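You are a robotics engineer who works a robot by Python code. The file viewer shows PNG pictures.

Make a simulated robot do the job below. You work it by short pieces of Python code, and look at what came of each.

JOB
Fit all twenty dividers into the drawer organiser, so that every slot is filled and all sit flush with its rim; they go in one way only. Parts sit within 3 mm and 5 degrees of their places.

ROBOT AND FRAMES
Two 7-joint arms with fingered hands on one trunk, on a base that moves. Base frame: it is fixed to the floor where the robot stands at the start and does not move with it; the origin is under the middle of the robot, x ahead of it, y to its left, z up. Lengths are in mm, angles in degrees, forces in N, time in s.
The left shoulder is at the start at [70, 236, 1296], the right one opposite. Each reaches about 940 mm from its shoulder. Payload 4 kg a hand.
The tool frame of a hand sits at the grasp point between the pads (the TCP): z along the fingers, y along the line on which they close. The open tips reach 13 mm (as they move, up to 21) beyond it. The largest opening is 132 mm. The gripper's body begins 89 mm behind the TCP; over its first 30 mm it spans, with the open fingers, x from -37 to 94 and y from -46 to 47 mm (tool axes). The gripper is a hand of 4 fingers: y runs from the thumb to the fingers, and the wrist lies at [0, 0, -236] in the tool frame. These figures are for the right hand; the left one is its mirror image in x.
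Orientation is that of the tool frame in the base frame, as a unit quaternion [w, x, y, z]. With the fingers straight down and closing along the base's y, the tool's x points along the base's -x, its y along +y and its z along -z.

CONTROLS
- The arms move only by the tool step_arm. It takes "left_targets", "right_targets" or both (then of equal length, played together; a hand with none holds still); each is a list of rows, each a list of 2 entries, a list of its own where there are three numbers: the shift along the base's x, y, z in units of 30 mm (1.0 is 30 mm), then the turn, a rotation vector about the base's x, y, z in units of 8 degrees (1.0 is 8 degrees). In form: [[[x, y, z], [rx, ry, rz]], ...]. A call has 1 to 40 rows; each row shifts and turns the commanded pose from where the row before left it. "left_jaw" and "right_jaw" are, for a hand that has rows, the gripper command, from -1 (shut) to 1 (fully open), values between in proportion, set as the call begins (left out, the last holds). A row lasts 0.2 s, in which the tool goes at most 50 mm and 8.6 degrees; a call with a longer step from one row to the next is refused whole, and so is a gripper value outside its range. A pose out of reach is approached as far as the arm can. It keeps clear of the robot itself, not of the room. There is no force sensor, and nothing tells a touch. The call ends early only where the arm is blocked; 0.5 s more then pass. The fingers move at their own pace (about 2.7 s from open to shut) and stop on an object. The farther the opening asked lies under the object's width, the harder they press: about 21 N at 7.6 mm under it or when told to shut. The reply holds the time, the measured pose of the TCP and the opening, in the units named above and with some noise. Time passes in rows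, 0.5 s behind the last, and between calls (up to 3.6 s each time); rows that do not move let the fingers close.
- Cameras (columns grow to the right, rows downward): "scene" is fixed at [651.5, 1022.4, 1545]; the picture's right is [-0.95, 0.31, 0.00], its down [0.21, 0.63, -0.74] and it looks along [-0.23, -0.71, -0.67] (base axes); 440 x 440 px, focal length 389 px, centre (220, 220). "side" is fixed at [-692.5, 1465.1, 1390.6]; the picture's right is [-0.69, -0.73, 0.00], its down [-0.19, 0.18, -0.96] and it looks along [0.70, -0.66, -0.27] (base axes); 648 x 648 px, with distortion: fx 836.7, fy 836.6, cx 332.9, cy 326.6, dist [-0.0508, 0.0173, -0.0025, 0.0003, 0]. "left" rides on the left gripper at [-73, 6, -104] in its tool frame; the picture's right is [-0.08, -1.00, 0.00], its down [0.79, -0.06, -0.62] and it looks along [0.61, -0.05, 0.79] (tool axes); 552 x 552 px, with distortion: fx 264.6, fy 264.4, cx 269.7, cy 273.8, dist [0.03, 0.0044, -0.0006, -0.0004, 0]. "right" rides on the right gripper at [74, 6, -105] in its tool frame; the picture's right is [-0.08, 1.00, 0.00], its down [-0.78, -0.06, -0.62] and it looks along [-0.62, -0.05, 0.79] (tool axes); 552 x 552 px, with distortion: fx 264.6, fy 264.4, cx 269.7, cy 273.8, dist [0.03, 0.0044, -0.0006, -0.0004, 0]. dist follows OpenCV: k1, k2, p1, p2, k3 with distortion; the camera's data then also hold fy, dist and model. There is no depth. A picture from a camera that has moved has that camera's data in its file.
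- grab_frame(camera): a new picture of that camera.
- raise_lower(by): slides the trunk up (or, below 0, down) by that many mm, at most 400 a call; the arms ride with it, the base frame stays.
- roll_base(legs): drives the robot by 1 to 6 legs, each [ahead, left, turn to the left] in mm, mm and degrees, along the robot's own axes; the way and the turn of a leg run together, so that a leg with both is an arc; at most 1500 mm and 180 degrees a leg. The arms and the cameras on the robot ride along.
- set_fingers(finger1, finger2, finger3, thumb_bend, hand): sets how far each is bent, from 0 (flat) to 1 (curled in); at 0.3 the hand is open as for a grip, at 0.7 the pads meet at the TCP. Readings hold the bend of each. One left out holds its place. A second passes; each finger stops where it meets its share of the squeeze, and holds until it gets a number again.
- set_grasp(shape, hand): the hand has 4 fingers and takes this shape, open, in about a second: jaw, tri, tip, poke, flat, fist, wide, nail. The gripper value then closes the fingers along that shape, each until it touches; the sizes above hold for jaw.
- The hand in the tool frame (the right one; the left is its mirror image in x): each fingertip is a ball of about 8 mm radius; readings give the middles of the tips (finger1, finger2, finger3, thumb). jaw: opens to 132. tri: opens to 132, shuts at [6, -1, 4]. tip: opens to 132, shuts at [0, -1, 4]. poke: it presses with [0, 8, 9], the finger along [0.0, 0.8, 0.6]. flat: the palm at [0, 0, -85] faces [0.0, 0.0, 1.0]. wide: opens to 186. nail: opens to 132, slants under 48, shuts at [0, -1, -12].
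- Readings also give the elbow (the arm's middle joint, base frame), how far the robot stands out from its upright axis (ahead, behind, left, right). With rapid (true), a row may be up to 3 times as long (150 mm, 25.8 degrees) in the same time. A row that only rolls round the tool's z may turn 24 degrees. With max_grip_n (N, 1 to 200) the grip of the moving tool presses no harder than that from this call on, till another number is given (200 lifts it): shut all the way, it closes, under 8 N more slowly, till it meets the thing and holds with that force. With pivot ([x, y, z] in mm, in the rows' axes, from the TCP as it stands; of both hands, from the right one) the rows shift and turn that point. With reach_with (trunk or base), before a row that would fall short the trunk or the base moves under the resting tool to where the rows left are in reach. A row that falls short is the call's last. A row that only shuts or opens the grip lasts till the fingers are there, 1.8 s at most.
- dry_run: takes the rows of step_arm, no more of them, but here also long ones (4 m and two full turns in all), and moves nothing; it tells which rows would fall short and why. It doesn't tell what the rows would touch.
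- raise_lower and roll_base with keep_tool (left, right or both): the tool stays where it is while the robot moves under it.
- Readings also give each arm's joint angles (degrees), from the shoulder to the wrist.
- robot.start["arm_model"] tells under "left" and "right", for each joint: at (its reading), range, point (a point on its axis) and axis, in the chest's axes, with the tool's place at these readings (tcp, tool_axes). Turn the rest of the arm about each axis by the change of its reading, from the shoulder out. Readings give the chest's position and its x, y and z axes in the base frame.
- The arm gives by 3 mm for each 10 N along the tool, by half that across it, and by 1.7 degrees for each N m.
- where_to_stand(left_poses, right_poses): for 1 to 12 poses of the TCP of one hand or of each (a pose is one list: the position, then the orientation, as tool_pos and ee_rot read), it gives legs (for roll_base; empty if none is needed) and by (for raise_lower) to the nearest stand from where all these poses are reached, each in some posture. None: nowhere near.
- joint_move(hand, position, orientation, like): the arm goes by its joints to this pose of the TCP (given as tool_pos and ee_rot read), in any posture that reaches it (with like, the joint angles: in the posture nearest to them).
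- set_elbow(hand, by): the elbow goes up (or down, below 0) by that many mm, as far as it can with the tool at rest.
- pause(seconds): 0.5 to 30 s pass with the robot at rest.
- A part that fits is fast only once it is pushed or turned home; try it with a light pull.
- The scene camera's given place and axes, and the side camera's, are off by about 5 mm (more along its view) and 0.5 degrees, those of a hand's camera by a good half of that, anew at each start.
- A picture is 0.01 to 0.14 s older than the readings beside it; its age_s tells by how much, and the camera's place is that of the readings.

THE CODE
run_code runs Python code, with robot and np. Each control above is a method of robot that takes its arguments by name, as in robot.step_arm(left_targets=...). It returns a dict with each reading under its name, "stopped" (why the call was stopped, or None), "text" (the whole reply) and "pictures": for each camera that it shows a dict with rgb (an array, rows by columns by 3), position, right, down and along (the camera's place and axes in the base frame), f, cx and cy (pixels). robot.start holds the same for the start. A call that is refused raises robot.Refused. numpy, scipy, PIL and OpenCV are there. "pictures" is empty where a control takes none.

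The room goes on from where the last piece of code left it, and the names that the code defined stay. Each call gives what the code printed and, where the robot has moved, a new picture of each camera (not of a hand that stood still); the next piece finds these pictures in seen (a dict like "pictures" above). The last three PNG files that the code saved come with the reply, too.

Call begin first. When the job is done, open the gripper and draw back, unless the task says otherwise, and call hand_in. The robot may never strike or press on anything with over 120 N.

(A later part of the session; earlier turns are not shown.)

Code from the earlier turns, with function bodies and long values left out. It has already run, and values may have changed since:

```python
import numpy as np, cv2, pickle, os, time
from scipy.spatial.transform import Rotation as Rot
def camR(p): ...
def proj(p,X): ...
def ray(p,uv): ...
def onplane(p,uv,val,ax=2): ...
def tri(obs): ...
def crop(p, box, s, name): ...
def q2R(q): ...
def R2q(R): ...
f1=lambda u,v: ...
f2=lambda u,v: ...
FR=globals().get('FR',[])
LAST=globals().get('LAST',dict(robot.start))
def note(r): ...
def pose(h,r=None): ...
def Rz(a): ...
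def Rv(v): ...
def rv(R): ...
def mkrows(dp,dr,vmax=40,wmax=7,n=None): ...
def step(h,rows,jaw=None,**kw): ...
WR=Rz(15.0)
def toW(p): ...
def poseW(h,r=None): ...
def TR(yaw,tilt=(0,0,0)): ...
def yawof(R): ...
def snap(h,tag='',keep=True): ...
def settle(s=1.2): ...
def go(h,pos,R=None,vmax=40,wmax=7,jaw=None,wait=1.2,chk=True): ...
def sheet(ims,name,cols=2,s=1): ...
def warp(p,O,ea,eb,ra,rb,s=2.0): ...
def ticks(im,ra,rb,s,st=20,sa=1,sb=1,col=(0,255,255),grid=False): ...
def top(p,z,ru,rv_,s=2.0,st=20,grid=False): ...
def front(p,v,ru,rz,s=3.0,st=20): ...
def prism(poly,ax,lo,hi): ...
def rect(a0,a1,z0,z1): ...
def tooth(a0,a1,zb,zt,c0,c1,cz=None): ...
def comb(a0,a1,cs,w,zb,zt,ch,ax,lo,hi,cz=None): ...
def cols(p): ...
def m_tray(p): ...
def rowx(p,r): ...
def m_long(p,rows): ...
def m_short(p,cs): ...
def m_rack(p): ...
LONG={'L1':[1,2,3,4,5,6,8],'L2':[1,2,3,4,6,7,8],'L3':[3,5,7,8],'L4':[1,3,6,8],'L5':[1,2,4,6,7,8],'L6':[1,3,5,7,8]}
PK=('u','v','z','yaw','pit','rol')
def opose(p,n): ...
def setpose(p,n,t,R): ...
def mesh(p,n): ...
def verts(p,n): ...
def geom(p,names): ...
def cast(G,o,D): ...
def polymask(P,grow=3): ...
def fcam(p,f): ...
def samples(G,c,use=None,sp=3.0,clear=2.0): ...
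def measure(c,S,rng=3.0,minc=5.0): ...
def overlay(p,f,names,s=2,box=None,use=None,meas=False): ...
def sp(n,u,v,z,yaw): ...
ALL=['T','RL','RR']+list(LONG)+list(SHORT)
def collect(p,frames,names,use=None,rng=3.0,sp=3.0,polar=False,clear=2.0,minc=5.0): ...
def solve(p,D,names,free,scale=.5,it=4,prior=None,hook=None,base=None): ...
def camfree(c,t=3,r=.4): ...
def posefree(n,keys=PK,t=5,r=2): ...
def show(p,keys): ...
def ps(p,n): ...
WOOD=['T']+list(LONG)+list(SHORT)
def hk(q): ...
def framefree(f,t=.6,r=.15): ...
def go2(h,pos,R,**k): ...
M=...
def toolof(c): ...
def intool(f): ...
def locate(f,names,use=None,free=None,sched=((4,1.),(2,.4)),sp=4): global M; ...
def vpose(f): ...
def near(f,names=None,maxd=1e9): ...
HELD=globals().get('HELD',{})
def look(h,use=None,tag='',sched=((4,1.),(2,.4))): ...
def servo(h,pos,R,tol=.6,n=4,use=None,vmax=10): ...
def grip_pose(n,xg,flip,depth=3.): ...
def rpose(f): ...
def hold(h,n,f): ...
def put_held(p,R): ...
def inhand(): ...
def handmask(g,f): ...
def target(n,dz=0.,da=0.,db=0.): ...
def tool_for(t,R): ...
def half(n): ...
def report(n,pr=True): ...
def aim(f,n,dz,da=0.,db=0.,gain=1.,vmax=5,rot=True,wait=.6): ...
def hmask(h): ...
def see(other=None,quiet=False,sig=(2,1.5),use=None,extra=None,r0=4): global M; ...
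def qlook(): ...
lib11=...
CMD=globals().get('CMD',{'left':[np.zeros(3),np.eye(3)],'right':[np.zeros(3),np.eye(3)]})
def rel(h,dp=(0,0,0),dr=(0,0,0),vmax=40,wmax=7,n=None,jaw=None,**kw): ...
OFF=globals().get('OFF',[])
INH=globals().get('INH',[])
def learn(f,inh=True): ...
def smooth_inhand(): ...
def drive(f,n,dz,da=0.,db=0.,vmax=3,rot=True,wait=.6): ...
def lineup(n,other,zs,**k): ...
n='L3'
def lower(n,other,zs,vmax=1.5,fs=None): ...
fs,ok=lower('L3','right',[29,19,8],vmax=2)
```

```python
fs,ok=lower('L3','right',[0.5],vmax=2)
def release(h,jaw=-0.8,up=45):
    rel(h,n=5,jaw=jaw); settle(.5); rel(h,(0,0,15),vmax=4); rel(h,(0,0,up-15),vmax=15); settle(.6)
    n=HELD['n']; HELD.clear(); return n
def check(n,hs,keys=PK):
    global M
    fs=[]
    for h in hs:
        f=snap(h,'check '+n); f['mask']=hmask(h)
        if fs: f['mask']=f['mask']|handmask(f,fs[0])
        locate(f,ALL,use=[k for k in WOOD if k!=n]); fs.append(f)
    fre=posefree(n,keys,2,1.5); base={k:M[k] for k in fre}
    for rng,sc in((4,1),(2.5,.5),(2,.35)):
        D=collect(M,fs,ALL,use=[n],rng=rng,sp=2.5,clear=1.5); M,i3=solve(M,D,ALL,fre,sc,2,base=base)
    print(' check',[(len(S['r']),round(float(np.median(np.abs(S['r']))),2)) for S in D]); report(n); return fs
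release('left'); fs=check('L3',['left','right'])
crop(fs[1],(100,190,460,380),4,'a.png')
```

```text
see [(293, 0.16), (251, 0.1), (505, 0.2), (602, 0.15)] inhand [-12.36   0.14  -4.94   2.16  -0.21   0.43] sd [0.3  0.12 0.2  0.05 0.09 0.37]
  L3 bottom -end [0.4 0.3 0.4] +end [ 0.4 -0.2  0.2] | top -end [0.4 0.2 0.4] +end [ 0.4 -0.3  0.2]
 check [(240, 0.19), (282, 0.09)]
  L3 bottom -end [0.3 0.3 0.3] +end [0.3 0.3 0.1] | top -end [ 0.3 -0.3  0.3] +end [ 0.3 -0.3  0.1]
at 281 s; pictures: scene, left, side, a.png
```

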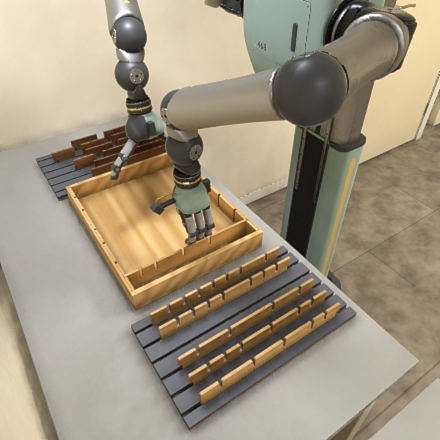

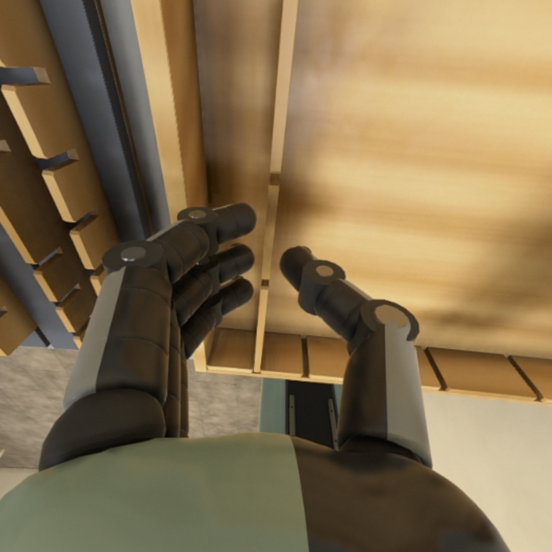

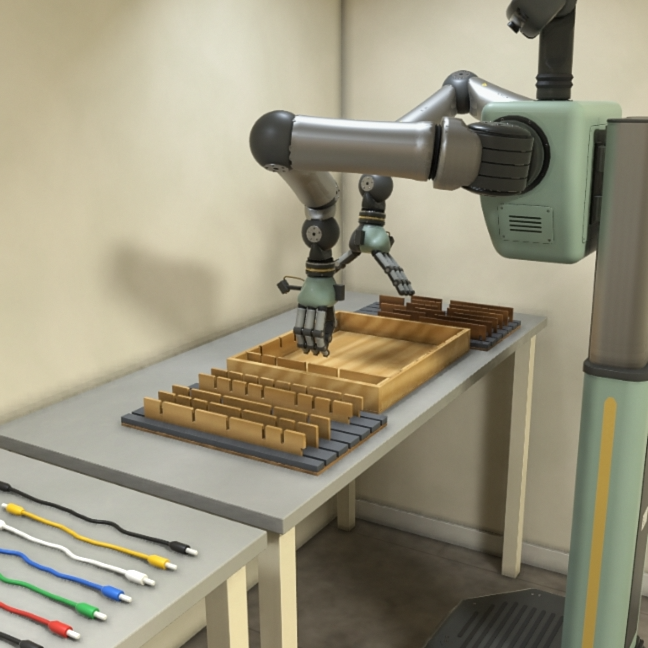

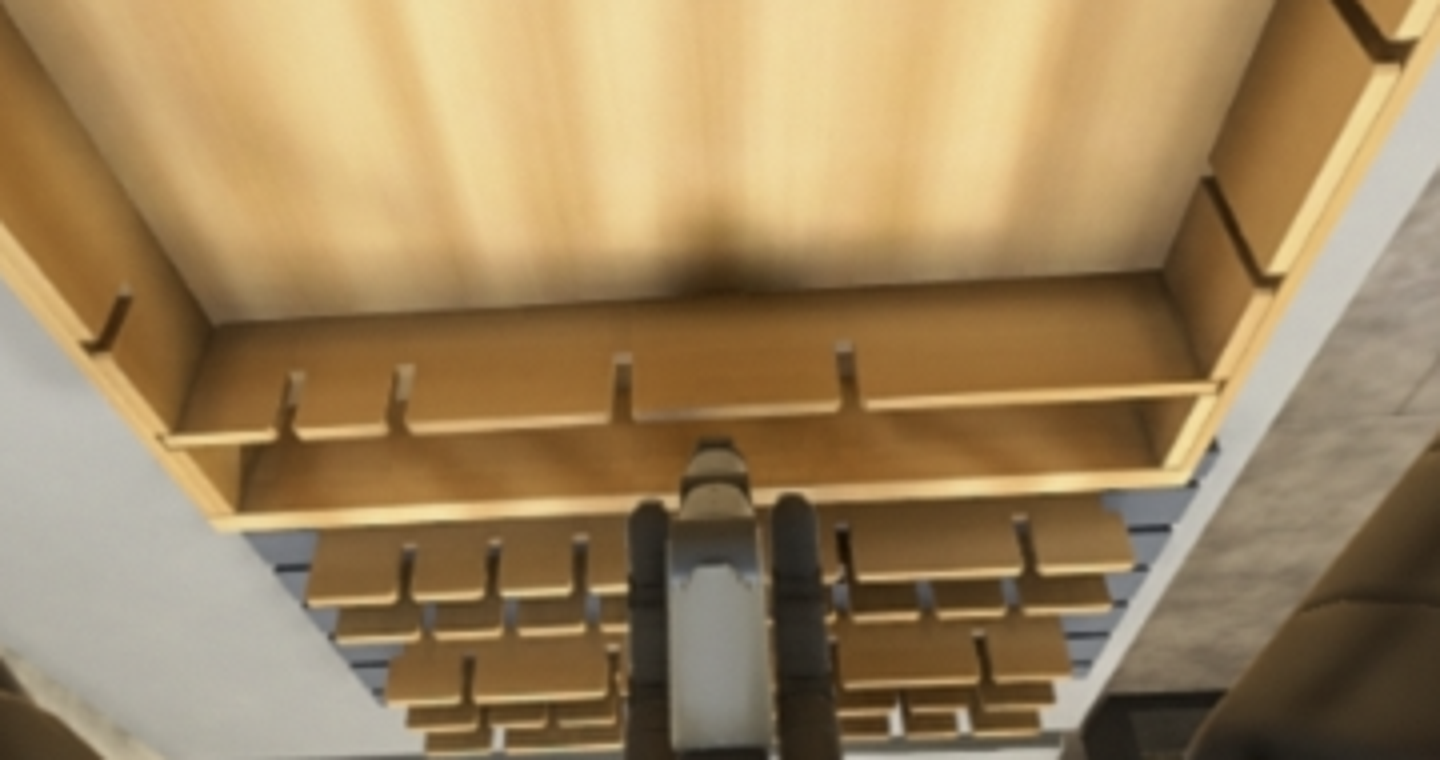

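```python
lib12 = r'''
def grip_pose(n,xg,flip,depth=4.):
    t,R=opose(M,n); Rt=TR((M[n+'.yaw']+45)%180-45+(180 if flip else 0))
    return t+R@np.array([xg,0,0])-np.array([0,0,depth]),Rt
def go_yaw(h,pos,yaw,tilt=(0,0,0),vmax=35,wmax=7,jaw=None,wait=.8):
    """move with the yaw unwrapped in -60..300 (left) or -100..250 (right)"""
    p0,R0=poseW(h); lo=-60 if h=='left' else -100
    y0=(yawof(R0)-lo)%360+lo
    if abs(yaw-y0)>150:
        go(h,(p0+np.asarray(pos))/2,TR((y0+yaw)/2),vmax,wmax,jaw,wait=0,chk=False)
    go(h,pos,TR(yaw,tilt),vmax,wmax,jaw,wait=wait,chk=False)
    p1,R1=poseW(h); e=np.linalg.norm(p1-pos); er=np.linalg.norm(rv(TR(yaw,tilt)@R1.T))
    if e>8 or er>2.5: raise RuntimeError('fell short %s %.1f %.1f'%(p1,e,er))
def pick(h,n,xg,flip,force=14,depth=4.,lift=80):
    global M
    gp,gR=grip_pose(n,xg,flip,depth); yaw=(M[n+'.yaw']+45)%180-45+(180 if flip else 0)
    go_yaw(h,gp+[0,0,55],yaw,jaw=-0.79)
    off=[]
    for i,z in enumerate((24,18,12)):
        f=look(h); p,R=vpose(f)
        if f['inf']['med']>.35 or f['inf']['n']<150: raise RuntimeError('bad fit %s'%f['inf']['med'])
        if i==1: off=[]
        off.append(p-CMD[h][0]); dr=rv(gR@R.T); dr=dr*(np.abs(dr)>.35)
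        rel(h,gp+[0,0,z]-np.mean(off,0)-CMD[h][0],dr,vmax=10); settle(.5)
    f=look(h); p,R=vpose(f); off.append(p-CMD[h][0])
    if np.abs(p-gp-[0,0,12]).max()>2: raise RuntimeError('not over the part %s'%(p-gp))
    rel(h,gp-np.mean(off,0)-CMD[h][0],vmax=4); settle(.5)
    f=look(h); p,R=vpose(f); print(' at grip',p-gp,rv(R@gR.T),LAST[h+'_grip_width'])
    if np.abs(p-gp).max()>2.2: raise RuntimeError('not at the grip pose')
    rel(h,n=6,jaw=-1,max_grip_n=force); settle(.6)
    f=look(h); hold(h,n,f); print(' gripped',LAST[h+'_grip_width'],LAST[h+'_fingertips'],inhand())
    rel(h,(0,0,8),vmax=2); rel(h,(0,0,16),vmax=4); settle(.5); fs=see()
    if abs(M[n+'.z']-878)>4: raise RuntimeError('part did not come up')
    rel(h,(0,0,lift-24),vmax=15)
    return fs
def roterr(n):
    """turn (work frame) that would set the held part straight"""
    return rv(target(n)[1]@opose(M,n)[1].T)
def drive2(f,n,dz,xk=0.,zk=-50.,dr=(0,0,0),vmax=3,da=0.,db=0.,wait=.6):
    h=HELD['h']; smooth_inhand(); R=Rv(dr)@vpose(f)[1]; p=CMD[h][0]+np.mean(OFF[-6:],0); k=np.array([xk,0,zk])
    t0,R0=target(n,dz,da,db); d=t0+R0@k-(p+R@(HELD['t']+HELD['R']@k)); d[2]=t0[2]-(p+R@HELD['t'])[2]
    rel(h,d,dr,vmax=vmax); settle(wait); return d
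def lineup(n,other,z0,z1,xk=0.,zk=-50.,tol=(.5,.5,.27),nmin=3):
    OFF.clear(); INH.clear(); fs=see(other,r0=6); report(n); learn(fs[0],False); k=0; dz=z0
    for i in range(10):
        smooth_inhand(); put_held(*vpose(fs[0])); e=roterr(n); bad=np.abs(e)>np.array(tol)*(1+.1*i)
        if k>=nmin and not bad.any(): break
        dr=e*bad*(1 if i<2 else .7)
        if k>0 and not bad.any(): dz=max(z1,dz-(z0-z1)/(nmin-1))
        d=drive2(fs[0],n,dz,xk,zk,dr,vmax=6)
        if np.linalg.norm(d)>12 or np.linalg.norm(dr)>1: OFF.clear(); k=0
        fs=see(other,quiet=True); learn(fs[0]); k+=1
    print(' lined up after',i,'fit',fs[0]['fit'],'inhand',inhand(),'rot',roterr(n)); report(n); return fs
def resist(n,dz,i0,lim=2.2):
    E=report(n); di=inhand()-i0
    if abs(E[:,2].mean()-dz)>lim or abs(di[4])>(.8 if n in LONG else 1.5) or abs(di[2])>1.5:
        raise RuntimeError('resistance %s'%di)
def lower(n,other,zs,vmax=2):
    h=HELD['h']
    for dz in zs:
        E=report(n,False); i0=inhand(); rel(h,(0,0,dz-E[:,2].mean()),vmax=vmax); settle(.6)
        fs=see(other,quiet=True); resist(n,dz,i0)
    return fs
def insert_long(n,other='right'):
    h=HELD['h']; fs=lineup(n,other,60,54,xk=-172); i0=inhand()
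    drive2(fs[0],n,44,xk=-172,vmax=1.5); fs=see(other,quiet=True); resist(n,44,i0); learn(fs[0],False)
    for dz in (36,30,29,28.5):
        E=report(n,False); far=(E[1,1]+E[3,1])/2; nr=E[0,1]
        if dz<30 and abs(far)<.8 and abs(E[1,0])<.7: break
        dr=(0,0,-np.degrees((far-nr)/350)*.7) if abs(far-nr)>1.8 else (0,0,0)
        i0=inhand(); INH.clear(); drive2(fs[0],n,dz,xk=90,zk=-25,dr=dr,vmax=2); fs=see(other,quiet=True); resist(n,dz,i0); learn(fs[0],False)
    return lower(n,other,[19,8,.5])
def release(h,jaw=-0.79,up=45):
    rel(h,n=5,jaw=jaw); settle(.5); rel(h,(0,0,15),vmax=4); rel(h,(0,0,up-15),vmax=15); settle(.6)
    n=HELD['n']; HELD.clear(); return n
def check(n,hs,keys=PK,r0=4):
    global M
    fs=[]
    for h in hs:
        f=snap(h,'check '+n); f['mask']=hmask(h)
        if fs: f['mask']=f['mask']|handmask(f,fs[0])
        locate(f,ALL,use=[k for k in WOOD if k!=n]); fs.append(f)
    fre=posefree(n,keys,2,1.5); base={k:M[k] for k in fre}
    for rng,sc in((r0,1),(2.5,.5),(2,.35)):
        D=collect(M,fs,ALL,use=[n],rng=rng,sp=2.5,clear=1.5); M,i3=solve(M,D,ALL,fre,sc,2,base=base)
    print(' check',[(len(S['r']),round(float(np.median(np.abs(S['r']))),2)) for S in D]); report(n)
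    pickle.dump({k:v for k,v in M.items() if not(k[0]=='f' and k[1].isdigit())},open('M.pkl','wb')); return fs
'''
open('lib12.py','w').write(lib12); exec(lib12)
rel('left',(0,0,40))
go('right',[590,-40,970],TR(91,(12,0,0)))
fs=pick('left','L6',-12,True)
```

```text
at grip [ 0.24  0.31 -0.33] [0.03 0.27 0.04] 12.2
 gripped 2.0 [[-23.8, 7.3, 5.2], [0.5, 7.2, 5.0], [22.5, 7.0, 4.6], [-0.4, -9.2, 2.7]] [-12.54  -0.36  -5.44   0.47   0.21   0.07]
 see [(311, 0.08), (374, 0.18)] inhand [-12.45   0.24  -4.65   0.72   0.3   -0.16] sd [0.49 0.1  0.71 0.05 0.27 1.2 ]
at 304 s; pictures: scene, right, left, side
```

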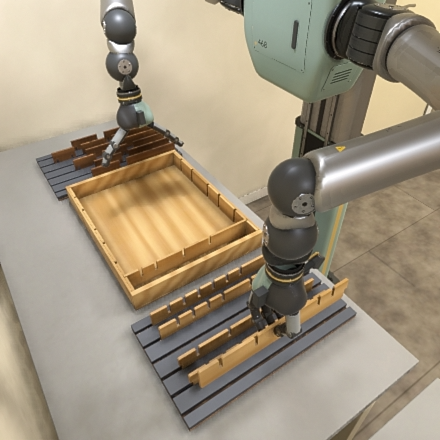

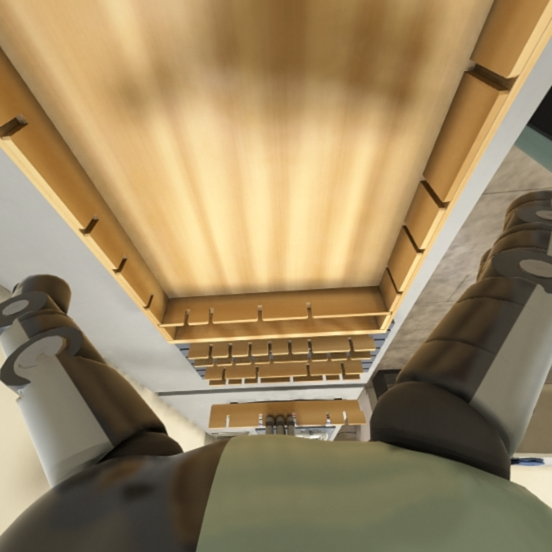

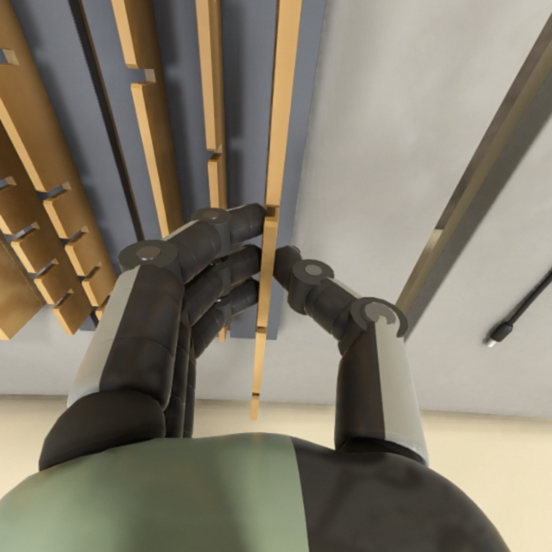

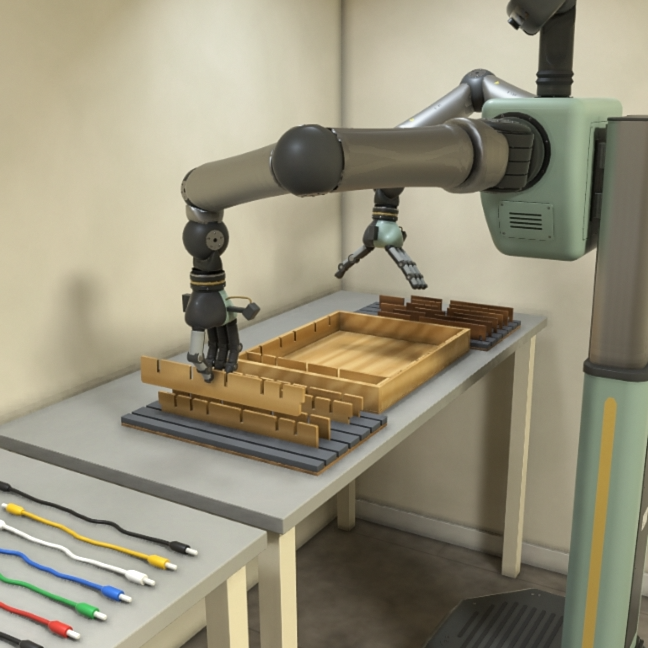

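```python
def carry_long(n):
    p,R=poseW('left')
    if abs(yawof(R))>90: go_yaw('left',np.array([590,400,960.]),1.,wmax=5,vmax=20,wait=.2)
    pt,Rt=tool_for(*target(n,78)); go('left',pt+[0,0,10],Rt,vmax=25,wait=0,chk=False); go('left',pt,Rt,vmax=10)
carry_long('L6')
fs=insert_long('L6')
crop(fs[1],(100,190,460,380),4,'a.png')
```

```text
Traceback (most recent call last):
  File "code34", line 6, in <module>
    carry_long('L6')
    ~~~~~~~~~~^^^^^^
  File "code34", line 4, in carry_long
    if abs(yawof(R))>90: go_yaw('left',np.array([590,400,960.]),1.,wmax=5,vmax=20,wait=.2)
                         ~~~~~~^^^^^^^^^^^^^^^^^^^^^^^^^^^^^^^^^^^^^^^^^^^^^^^^^^^^^^^^^^^
Refused: 0.2 is not a number from 0.5 to 30
at 312 s; pictures: scene, left, side
```

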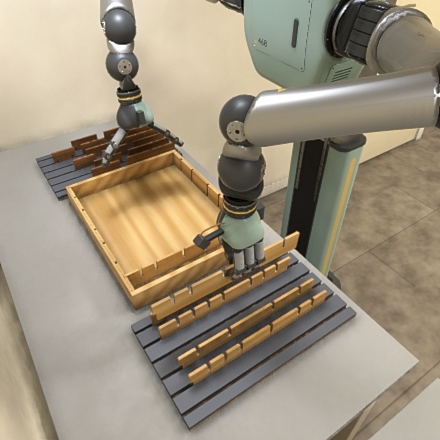

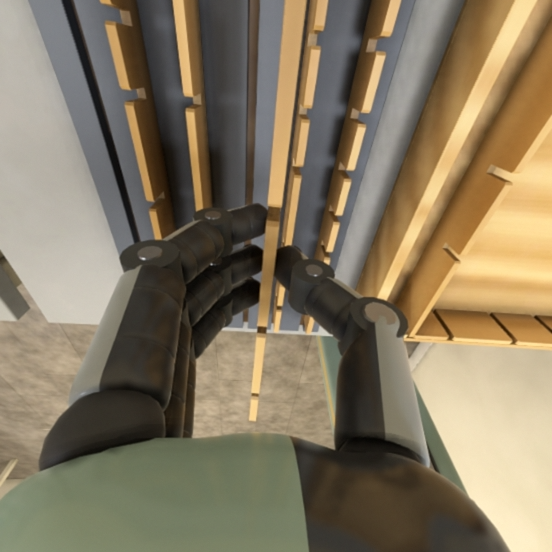

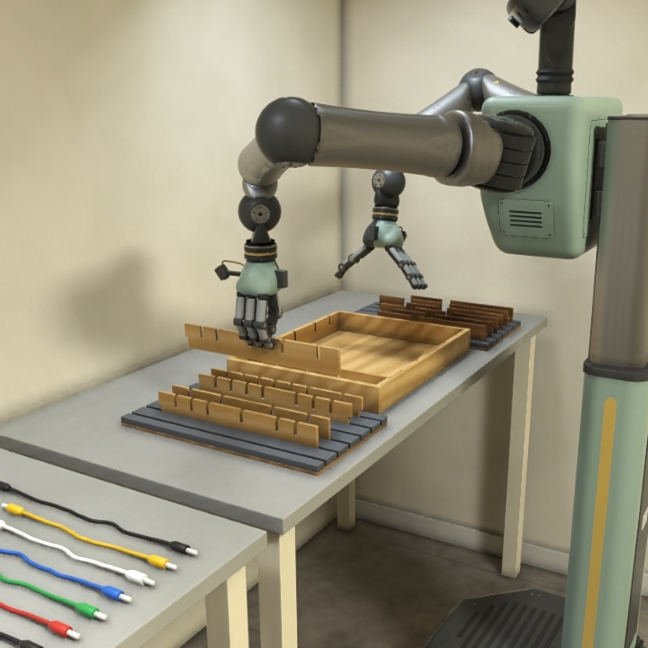

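```python
def carry_long(n):
    p,R=poseW('left')
    if abs(yawof(R))>90: go_yaw('left',np.array([590,400,960.]),1.,wmax=5,vmax=20,wait=.5)
    pt,Rt=tool_for(*target(n,78)); go('left',pt+[0,0,10],Rt,vmax=25,wait=0,chk=False); go('left',pt,Rt,vmax=10)
carry_long('L6')
fs=insert_long('L6')
crop(fs[1],(100,190,460,380),4,'a.png')
```

```text
see [(307, 0.24), (308, 0.13), (616, 0.15), (616, 0.14)] inhand [-12.21  -0.55  -4.16   1.91   0.45   0.7 ] sd [0.24 0.14 0.16 0.05 0.08 0.42]
  L6 bottom -end [ 0.5  0.3 78.9] +end [ 0.5 -5.7 78.2] | top -end [ 0.7  1.6 78.9] +end [ 0.6 -4.5 78.1]
 lined up after 3 fit [(319, 0.18), (258, 0.1), (597, 0.18), (593, 0.14)] inhand [-12.04  -0.64  -4.13   2.16   0.4    0.78] rot [0.09 0.05 0.09]
  L6 bottom -end [-0.1 -0.6 53.9] +end [-0.1 -1.1 54.1] | top -end [-0.1 -0.5 53.9] +end [-0.1 -1.1 54.1]
  L6 bottom -end [ 0.6  0.4 43.3] +end [ 0.6 -1.8 47.2] | top -end [ 0.   0.6 43.3] +end [ 0.  -1.6 47.2]
  L6 bottom -end [-0.2  0.4 34.8] +end [-0.2 -0.5 37.5] | top -end [-0.6  0.3 34.8] +end [-0.6 -0.7 37.5]
  L6 bottom -end [ 0.3  0.6 29.3] +end [ 0.3  0.1 30.4] | top -end [ 0.2  0.1 29.3] +end [ 0.1 -0.4 30.4]
  L6 bottom -end [-0.3  0.5 18.6] +end [-0.3  0.3 19. ] | top -end [-0.4 -0.1 18.6] +end [-0.4 -0.3 19. ]
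  L6 bottom -end [-0.1  0.3  9.2] +end [-0.2  0.9  5.8] | top -end [ 0.3 -0.1  9.2] +end [0.3 0.5 5.8]
  L6 bottom -end [0.  0.2 0.9] +end [0.  0.5 0.1] | top -end [ 0.1 -0.5  0.9] +end [ 0.1 -0.2  0.1]
at 333 s; pictures: scene, left, side, a.png
```

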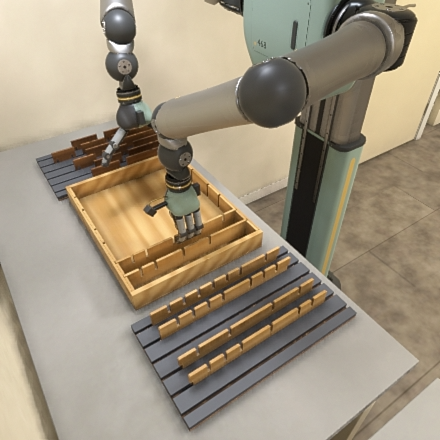

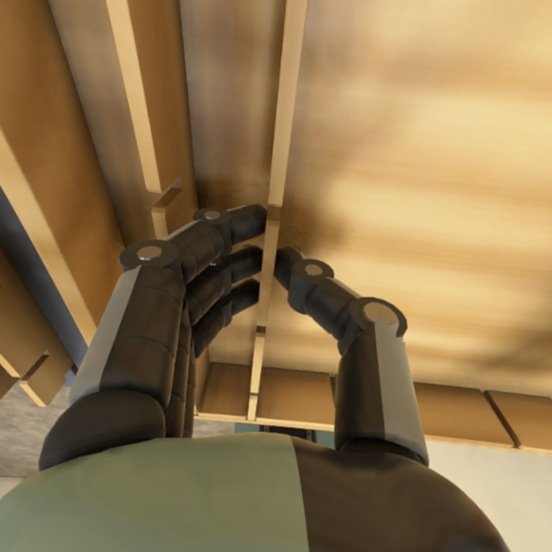

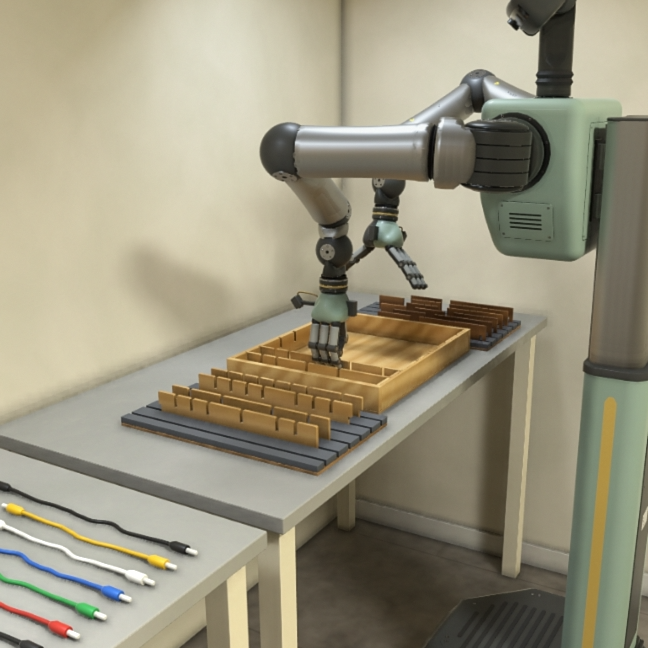

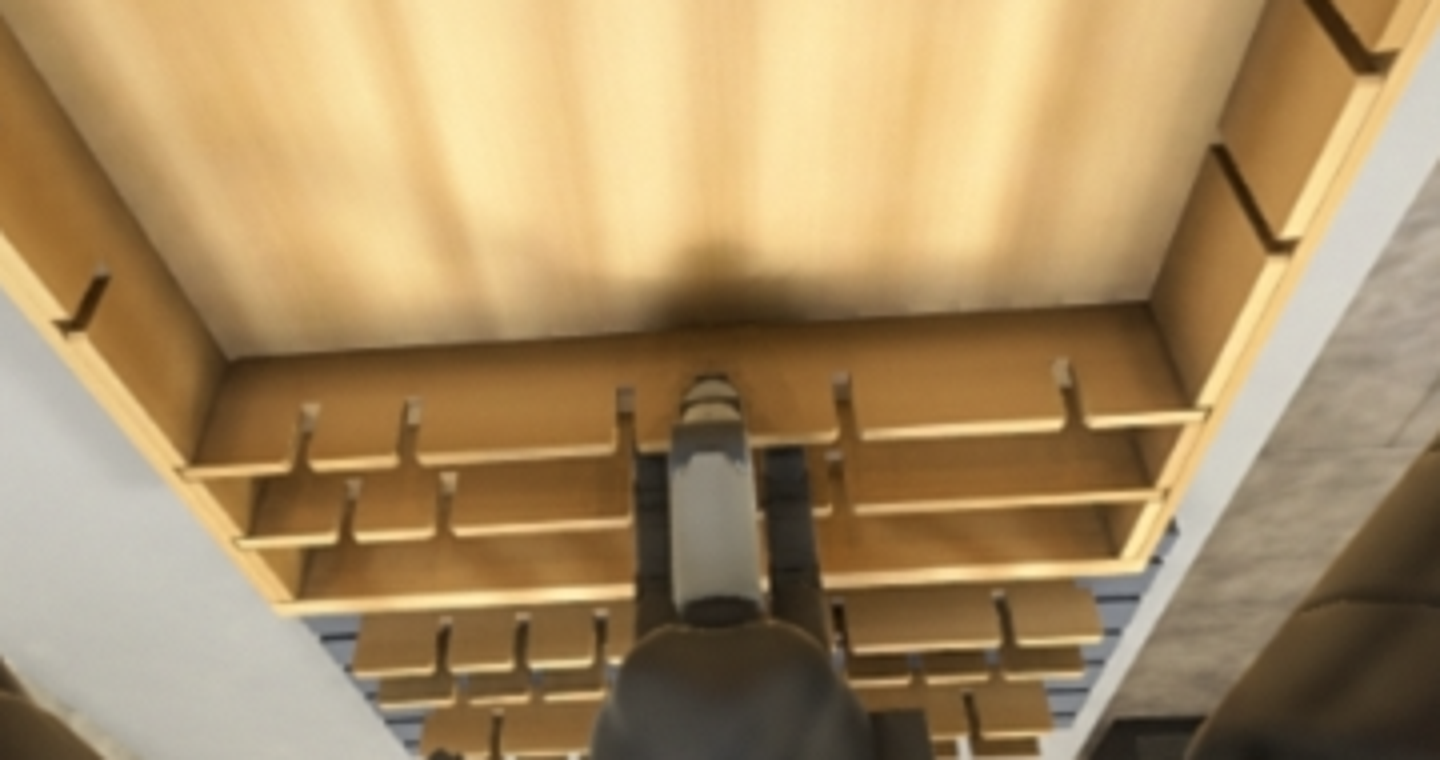

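```python
release('left'); fs=check('L6',['left','right'])
rel('left',(0,0,40))
go('right',[590,-105,970],TR(91,(12,0,0)))
fs=pick('left','L1',-11.5,True)
carry_long('L1')
fs=insert_long('L1')
crop(fs[1],(100,190,460,380),4,'a.png')
```

```text
check [(235, 0.17), (300, 0.1)]
  L6 bottom -end [0.1 0.5 0.1] +end [0.1 0.5 0.1] | top -end [ 0.1 -0.2  0.1] +end [ 0.1 -0.2  0.1]
 at grip [-0.03 -0.41 -1.17] [ 0.02  0.32 -0.05] 14.5
 gripped 1.6 [[-22.7, 9.2, 5.6], [-0.6, 9.1, 4.8], [22.5, 8.9, 5.1], [-0.1, -9.7, 3.1]] [-11.46  -0.38  -5.21  -0.1    0.34  -0.04]
 see [(318, 0.12), (764, 0.16)] inhand [-11.55   0.15  -5.52   1.77  -0.23  -0.26] sd [0.15 0.06 0.36 0.04 0.21 0.42]
 see [(352, 0.37), (327, 0.13), (583, 0.16), (666, 0.13)] inhand [-11.5    0.45  -5.29   2.86   0.33  -0.62] sd [0.19 0.16 0.14 0.06 0.07 0.28]
  L1 bottom -end [-0.1 -3.8 76.1] +end [-0.1 -1.4 73.9] | top -end [ 0.2 -2.8 76.1] +end [ 0.2 -0.5 73.9]
 lined up after 3 fit [(353, 0.23), (265, 0.12), (586, 0.17), (625, 0.14)] inhand [-11.46   0.26  -5.08   3.07   0.15  -0.34] rot [-0.47 -0.39  0.06]
  L1 bottom -end [-0.5  0.1 58.5] +end [-0.5 -0.3 56.2] | top -end [-0.1 -0.3 58.5] +end [-0.1 -0.7 56.2]
  L1 bottom -end [ 0.5  0.4 45.1] +end [ 0.5  0.4 42.5] | top -end [ 0.9 -0.4 45.1] +end [ 0.9 -0.4 42.5]
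  L1 bottom -end [-0.6  0.7 37.4] +end [-0.6  1.1 34.4] | top -end [-0.2 -0.1 37.4] +end [-0.2  0.4 34.4]
  L1 bottom -end [-0.2  0.6 31.2] +end [-0.2 -1.  27.7] | top -end [ 0.3 -0.3 31.2] +end [ 0.2 -2.  27.7]
  L1 bottom -end [ 0.1  0.6 30.5] +end [ 0.1  0.8 26.5] | top -end [ 0.7 -0.4 30.5] +end [ 0.6 -0.2 26.5]
  L1 bottom -end [-0.2  0.9 21.5] +end [-0.2  1.3 16.4] | top -end [ 0.5 -0.6 21.5] +end [ 0.5 -0.3 16.4]
  L1 bottom -end [-0.5  0.4 12.3] +end [-0.6  0.6  5.1] | top -end [ 0.5 -0.2 12.3] +end [ 0.4 -0.1  5.1]
  L1 bottom -end [-0.2  0.1  1.6] +end [-0.2 -0.   0.3] | top -end [ 0.  -0.2  1.6] +end [ 0.  -0.3  0.3]
at 391 s; pictures: scene, right, left, side, a.png
```

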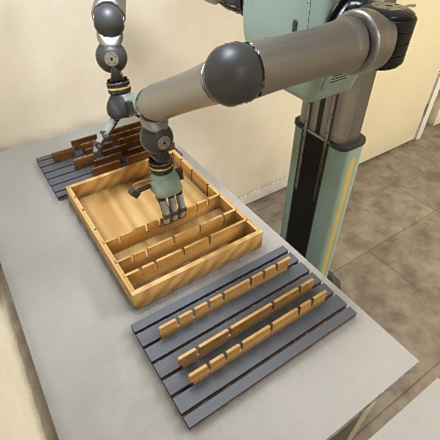

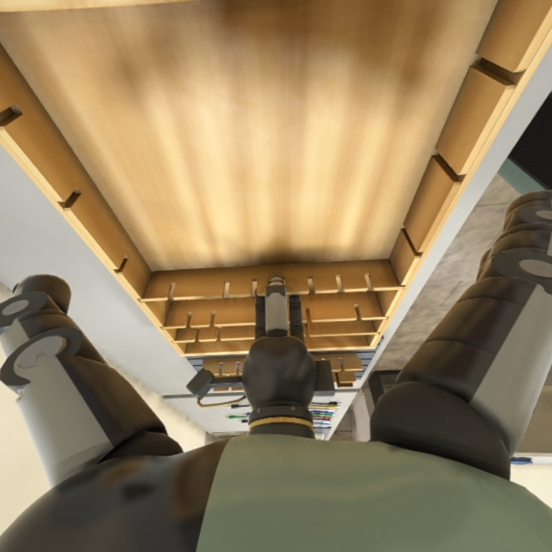

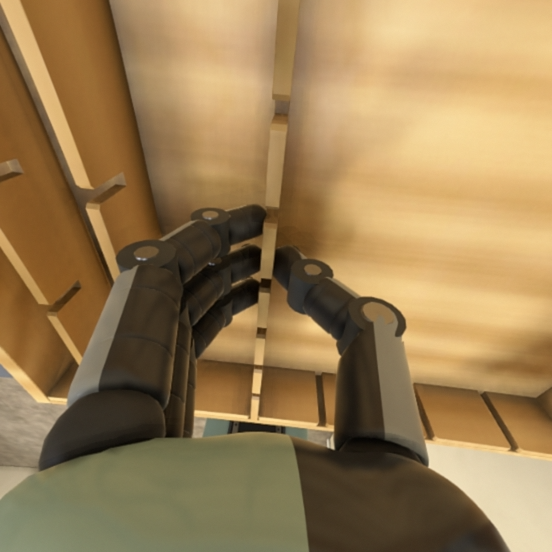

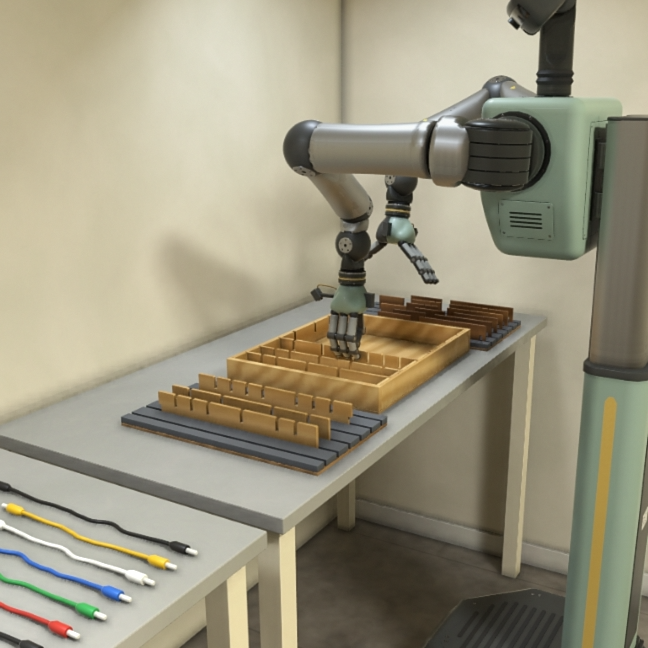

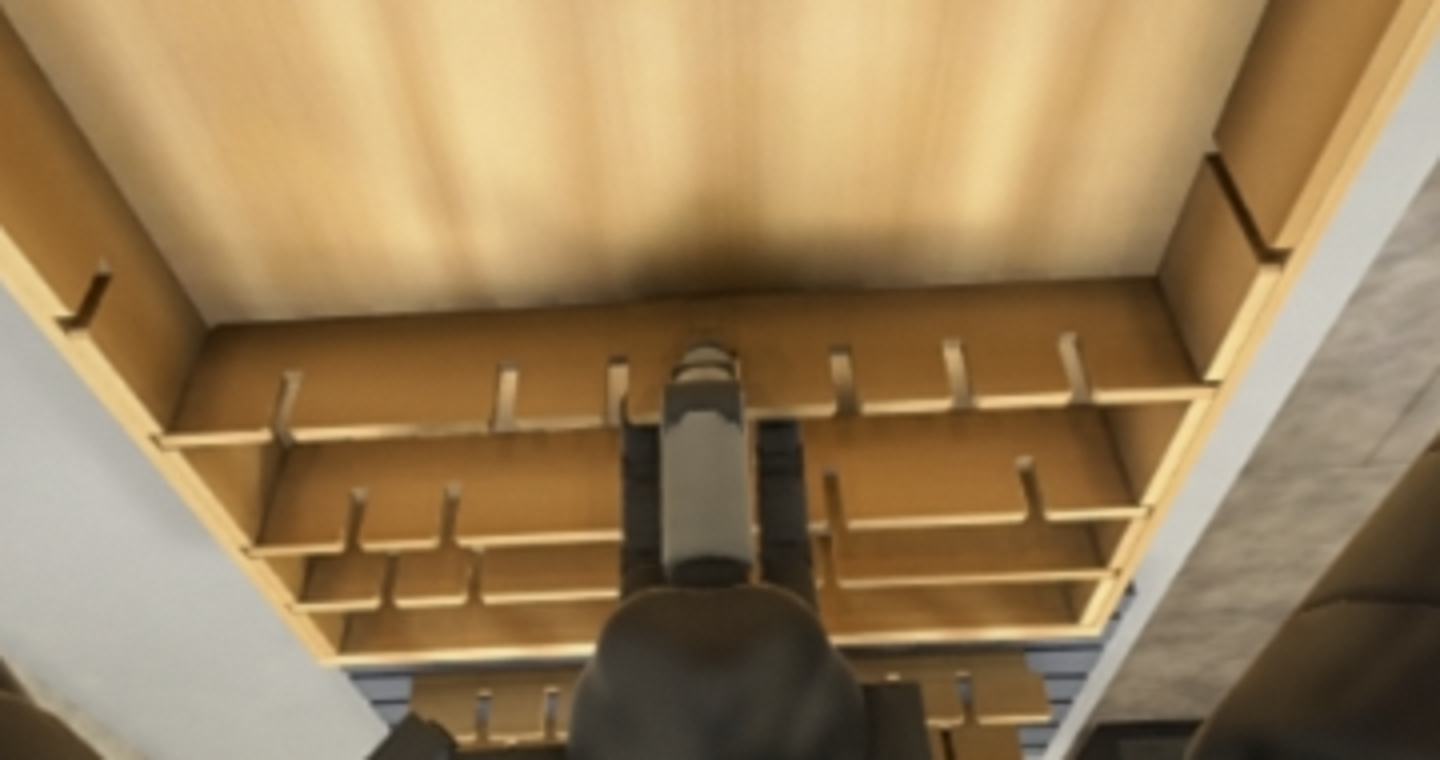

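```python
release('left'); fs=check('L1',['left','right'])
rel('left',(0,0,40))
go('right',[590,-165,970],TR(91,(12,0,0)))
fs=pick('left','L5',12,False)
carry_long('L5')
fs=insert_long('L5')
crop(fs[1],(100,190,460,380),4,'a.png')
```

```text
check [(292, 0.24), (255, 0.12)]
  L1 bottom -end [-0.   0.2  0. ] +end [-0.   0.7 -0.2] | top -end [ 0.  -0.2  0. ] +end [ 0.   0.3 -0.2]
 at grip [-1.26 -0.12 -1.21] [ 0.12 -0.08 -0.18] 14.9
 gripped 1.4 [[-23.3, 8.4, 4.8], [-0.3, 9.3, 5.8], [23.1, 8.3, 5.5], [-0.4, -10.1, 2.3]] [10.65 -0.14 -5.19  0.17  0.04 -0.22]
 see [(349, 0.15), (453, 0.15)] inhand [10.89  0.22 -4.97  1.59 -0.35 -0.53] sd [0.19 0.1  0.43 0.05 0.18 0.7 ]
 see [(181, 0.31), (207, 0.64), (763, 0.17), (980, 0.2)] inhand [10.6  -0.12 -6.04  3.32 -0.53 -1.21] sd [0.17 0.14 0.36 0.06 0.17 0.37]
  L5 bottom -end [ 1.3 -2.6 79.8] +end [ 1.3  0.9 78.7] | top -end [ 1.5 -1.5 79.8] +end [ 1.5  2.1 78.7]
 lined up after 3 fit [(331, 0.31), (221, 0.63), (696, 0.18), (959, 0.19)] inhand [10.92  0.23 -5.06  3.97 -1.18 -0.61] rot [ 0.18  0.62 -0.01]
  L5 bottom -end [ 0.1 -0.4 57.4] +end [ 0.1 -0.3 61.2] | top -end [-0.4 -0.2 57.4] +end [-0.5 -0.1 61.2]
  L5 bottom -end [ 0.6 -0.6 39.2] +end [ 0.5 -2.5 47.3] | top -end [-0.6 -0.  39.2] +end [-0.7 -1.9 47.3]
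Traceback (most recent call last):
  File "code37", line 7, in <module>
    fs=insert_long('L5')
RuntimeError: resistance [ 0.11  0.02  1.68  0.52 -0.64  0.3 ]
at 429 s; pictures: scene, right, left, side
```

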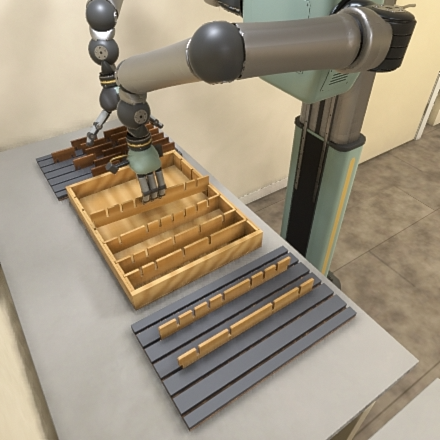

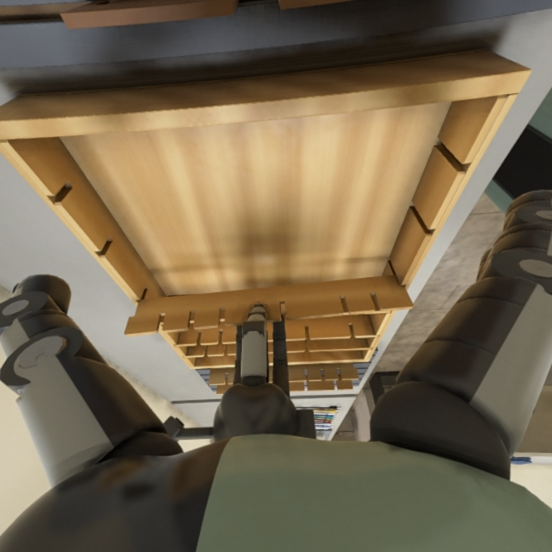

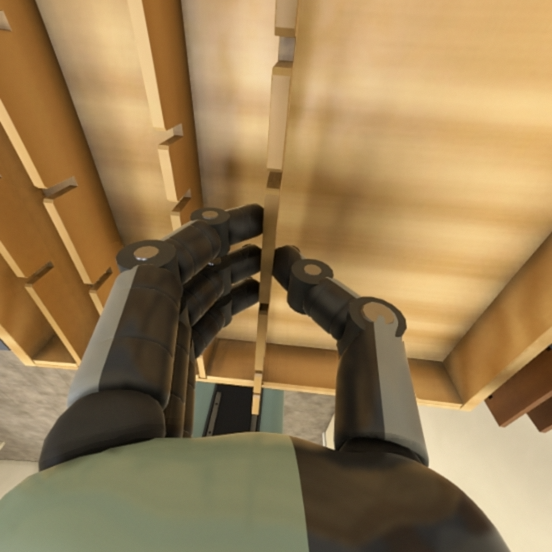

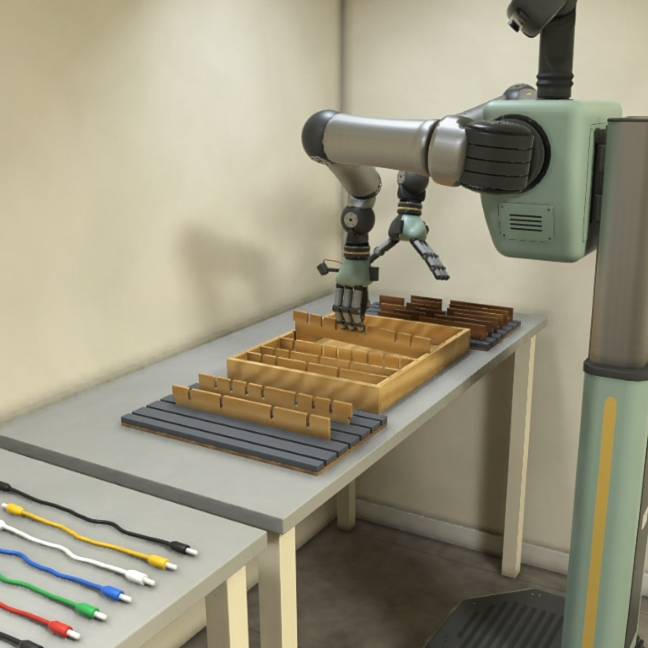

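```python
fs=FR[-2:]
print(fs[0]['fit'])
overlay(M,fs[1],ALL,4,box=(100,230,460,400),use=['T','L5']).save('a.png'); crop(fs[1],(100,230,460,400),4,'b.png'); overlay(M,fs[0],ALL,2,use=['T','L5']).save('c.png')
```

```text
[(303, 0.37), (276, 0.65), (656, 0.19), (944, 0.18)]
at 429 s; pictures: a.png, b.png, c.png
```

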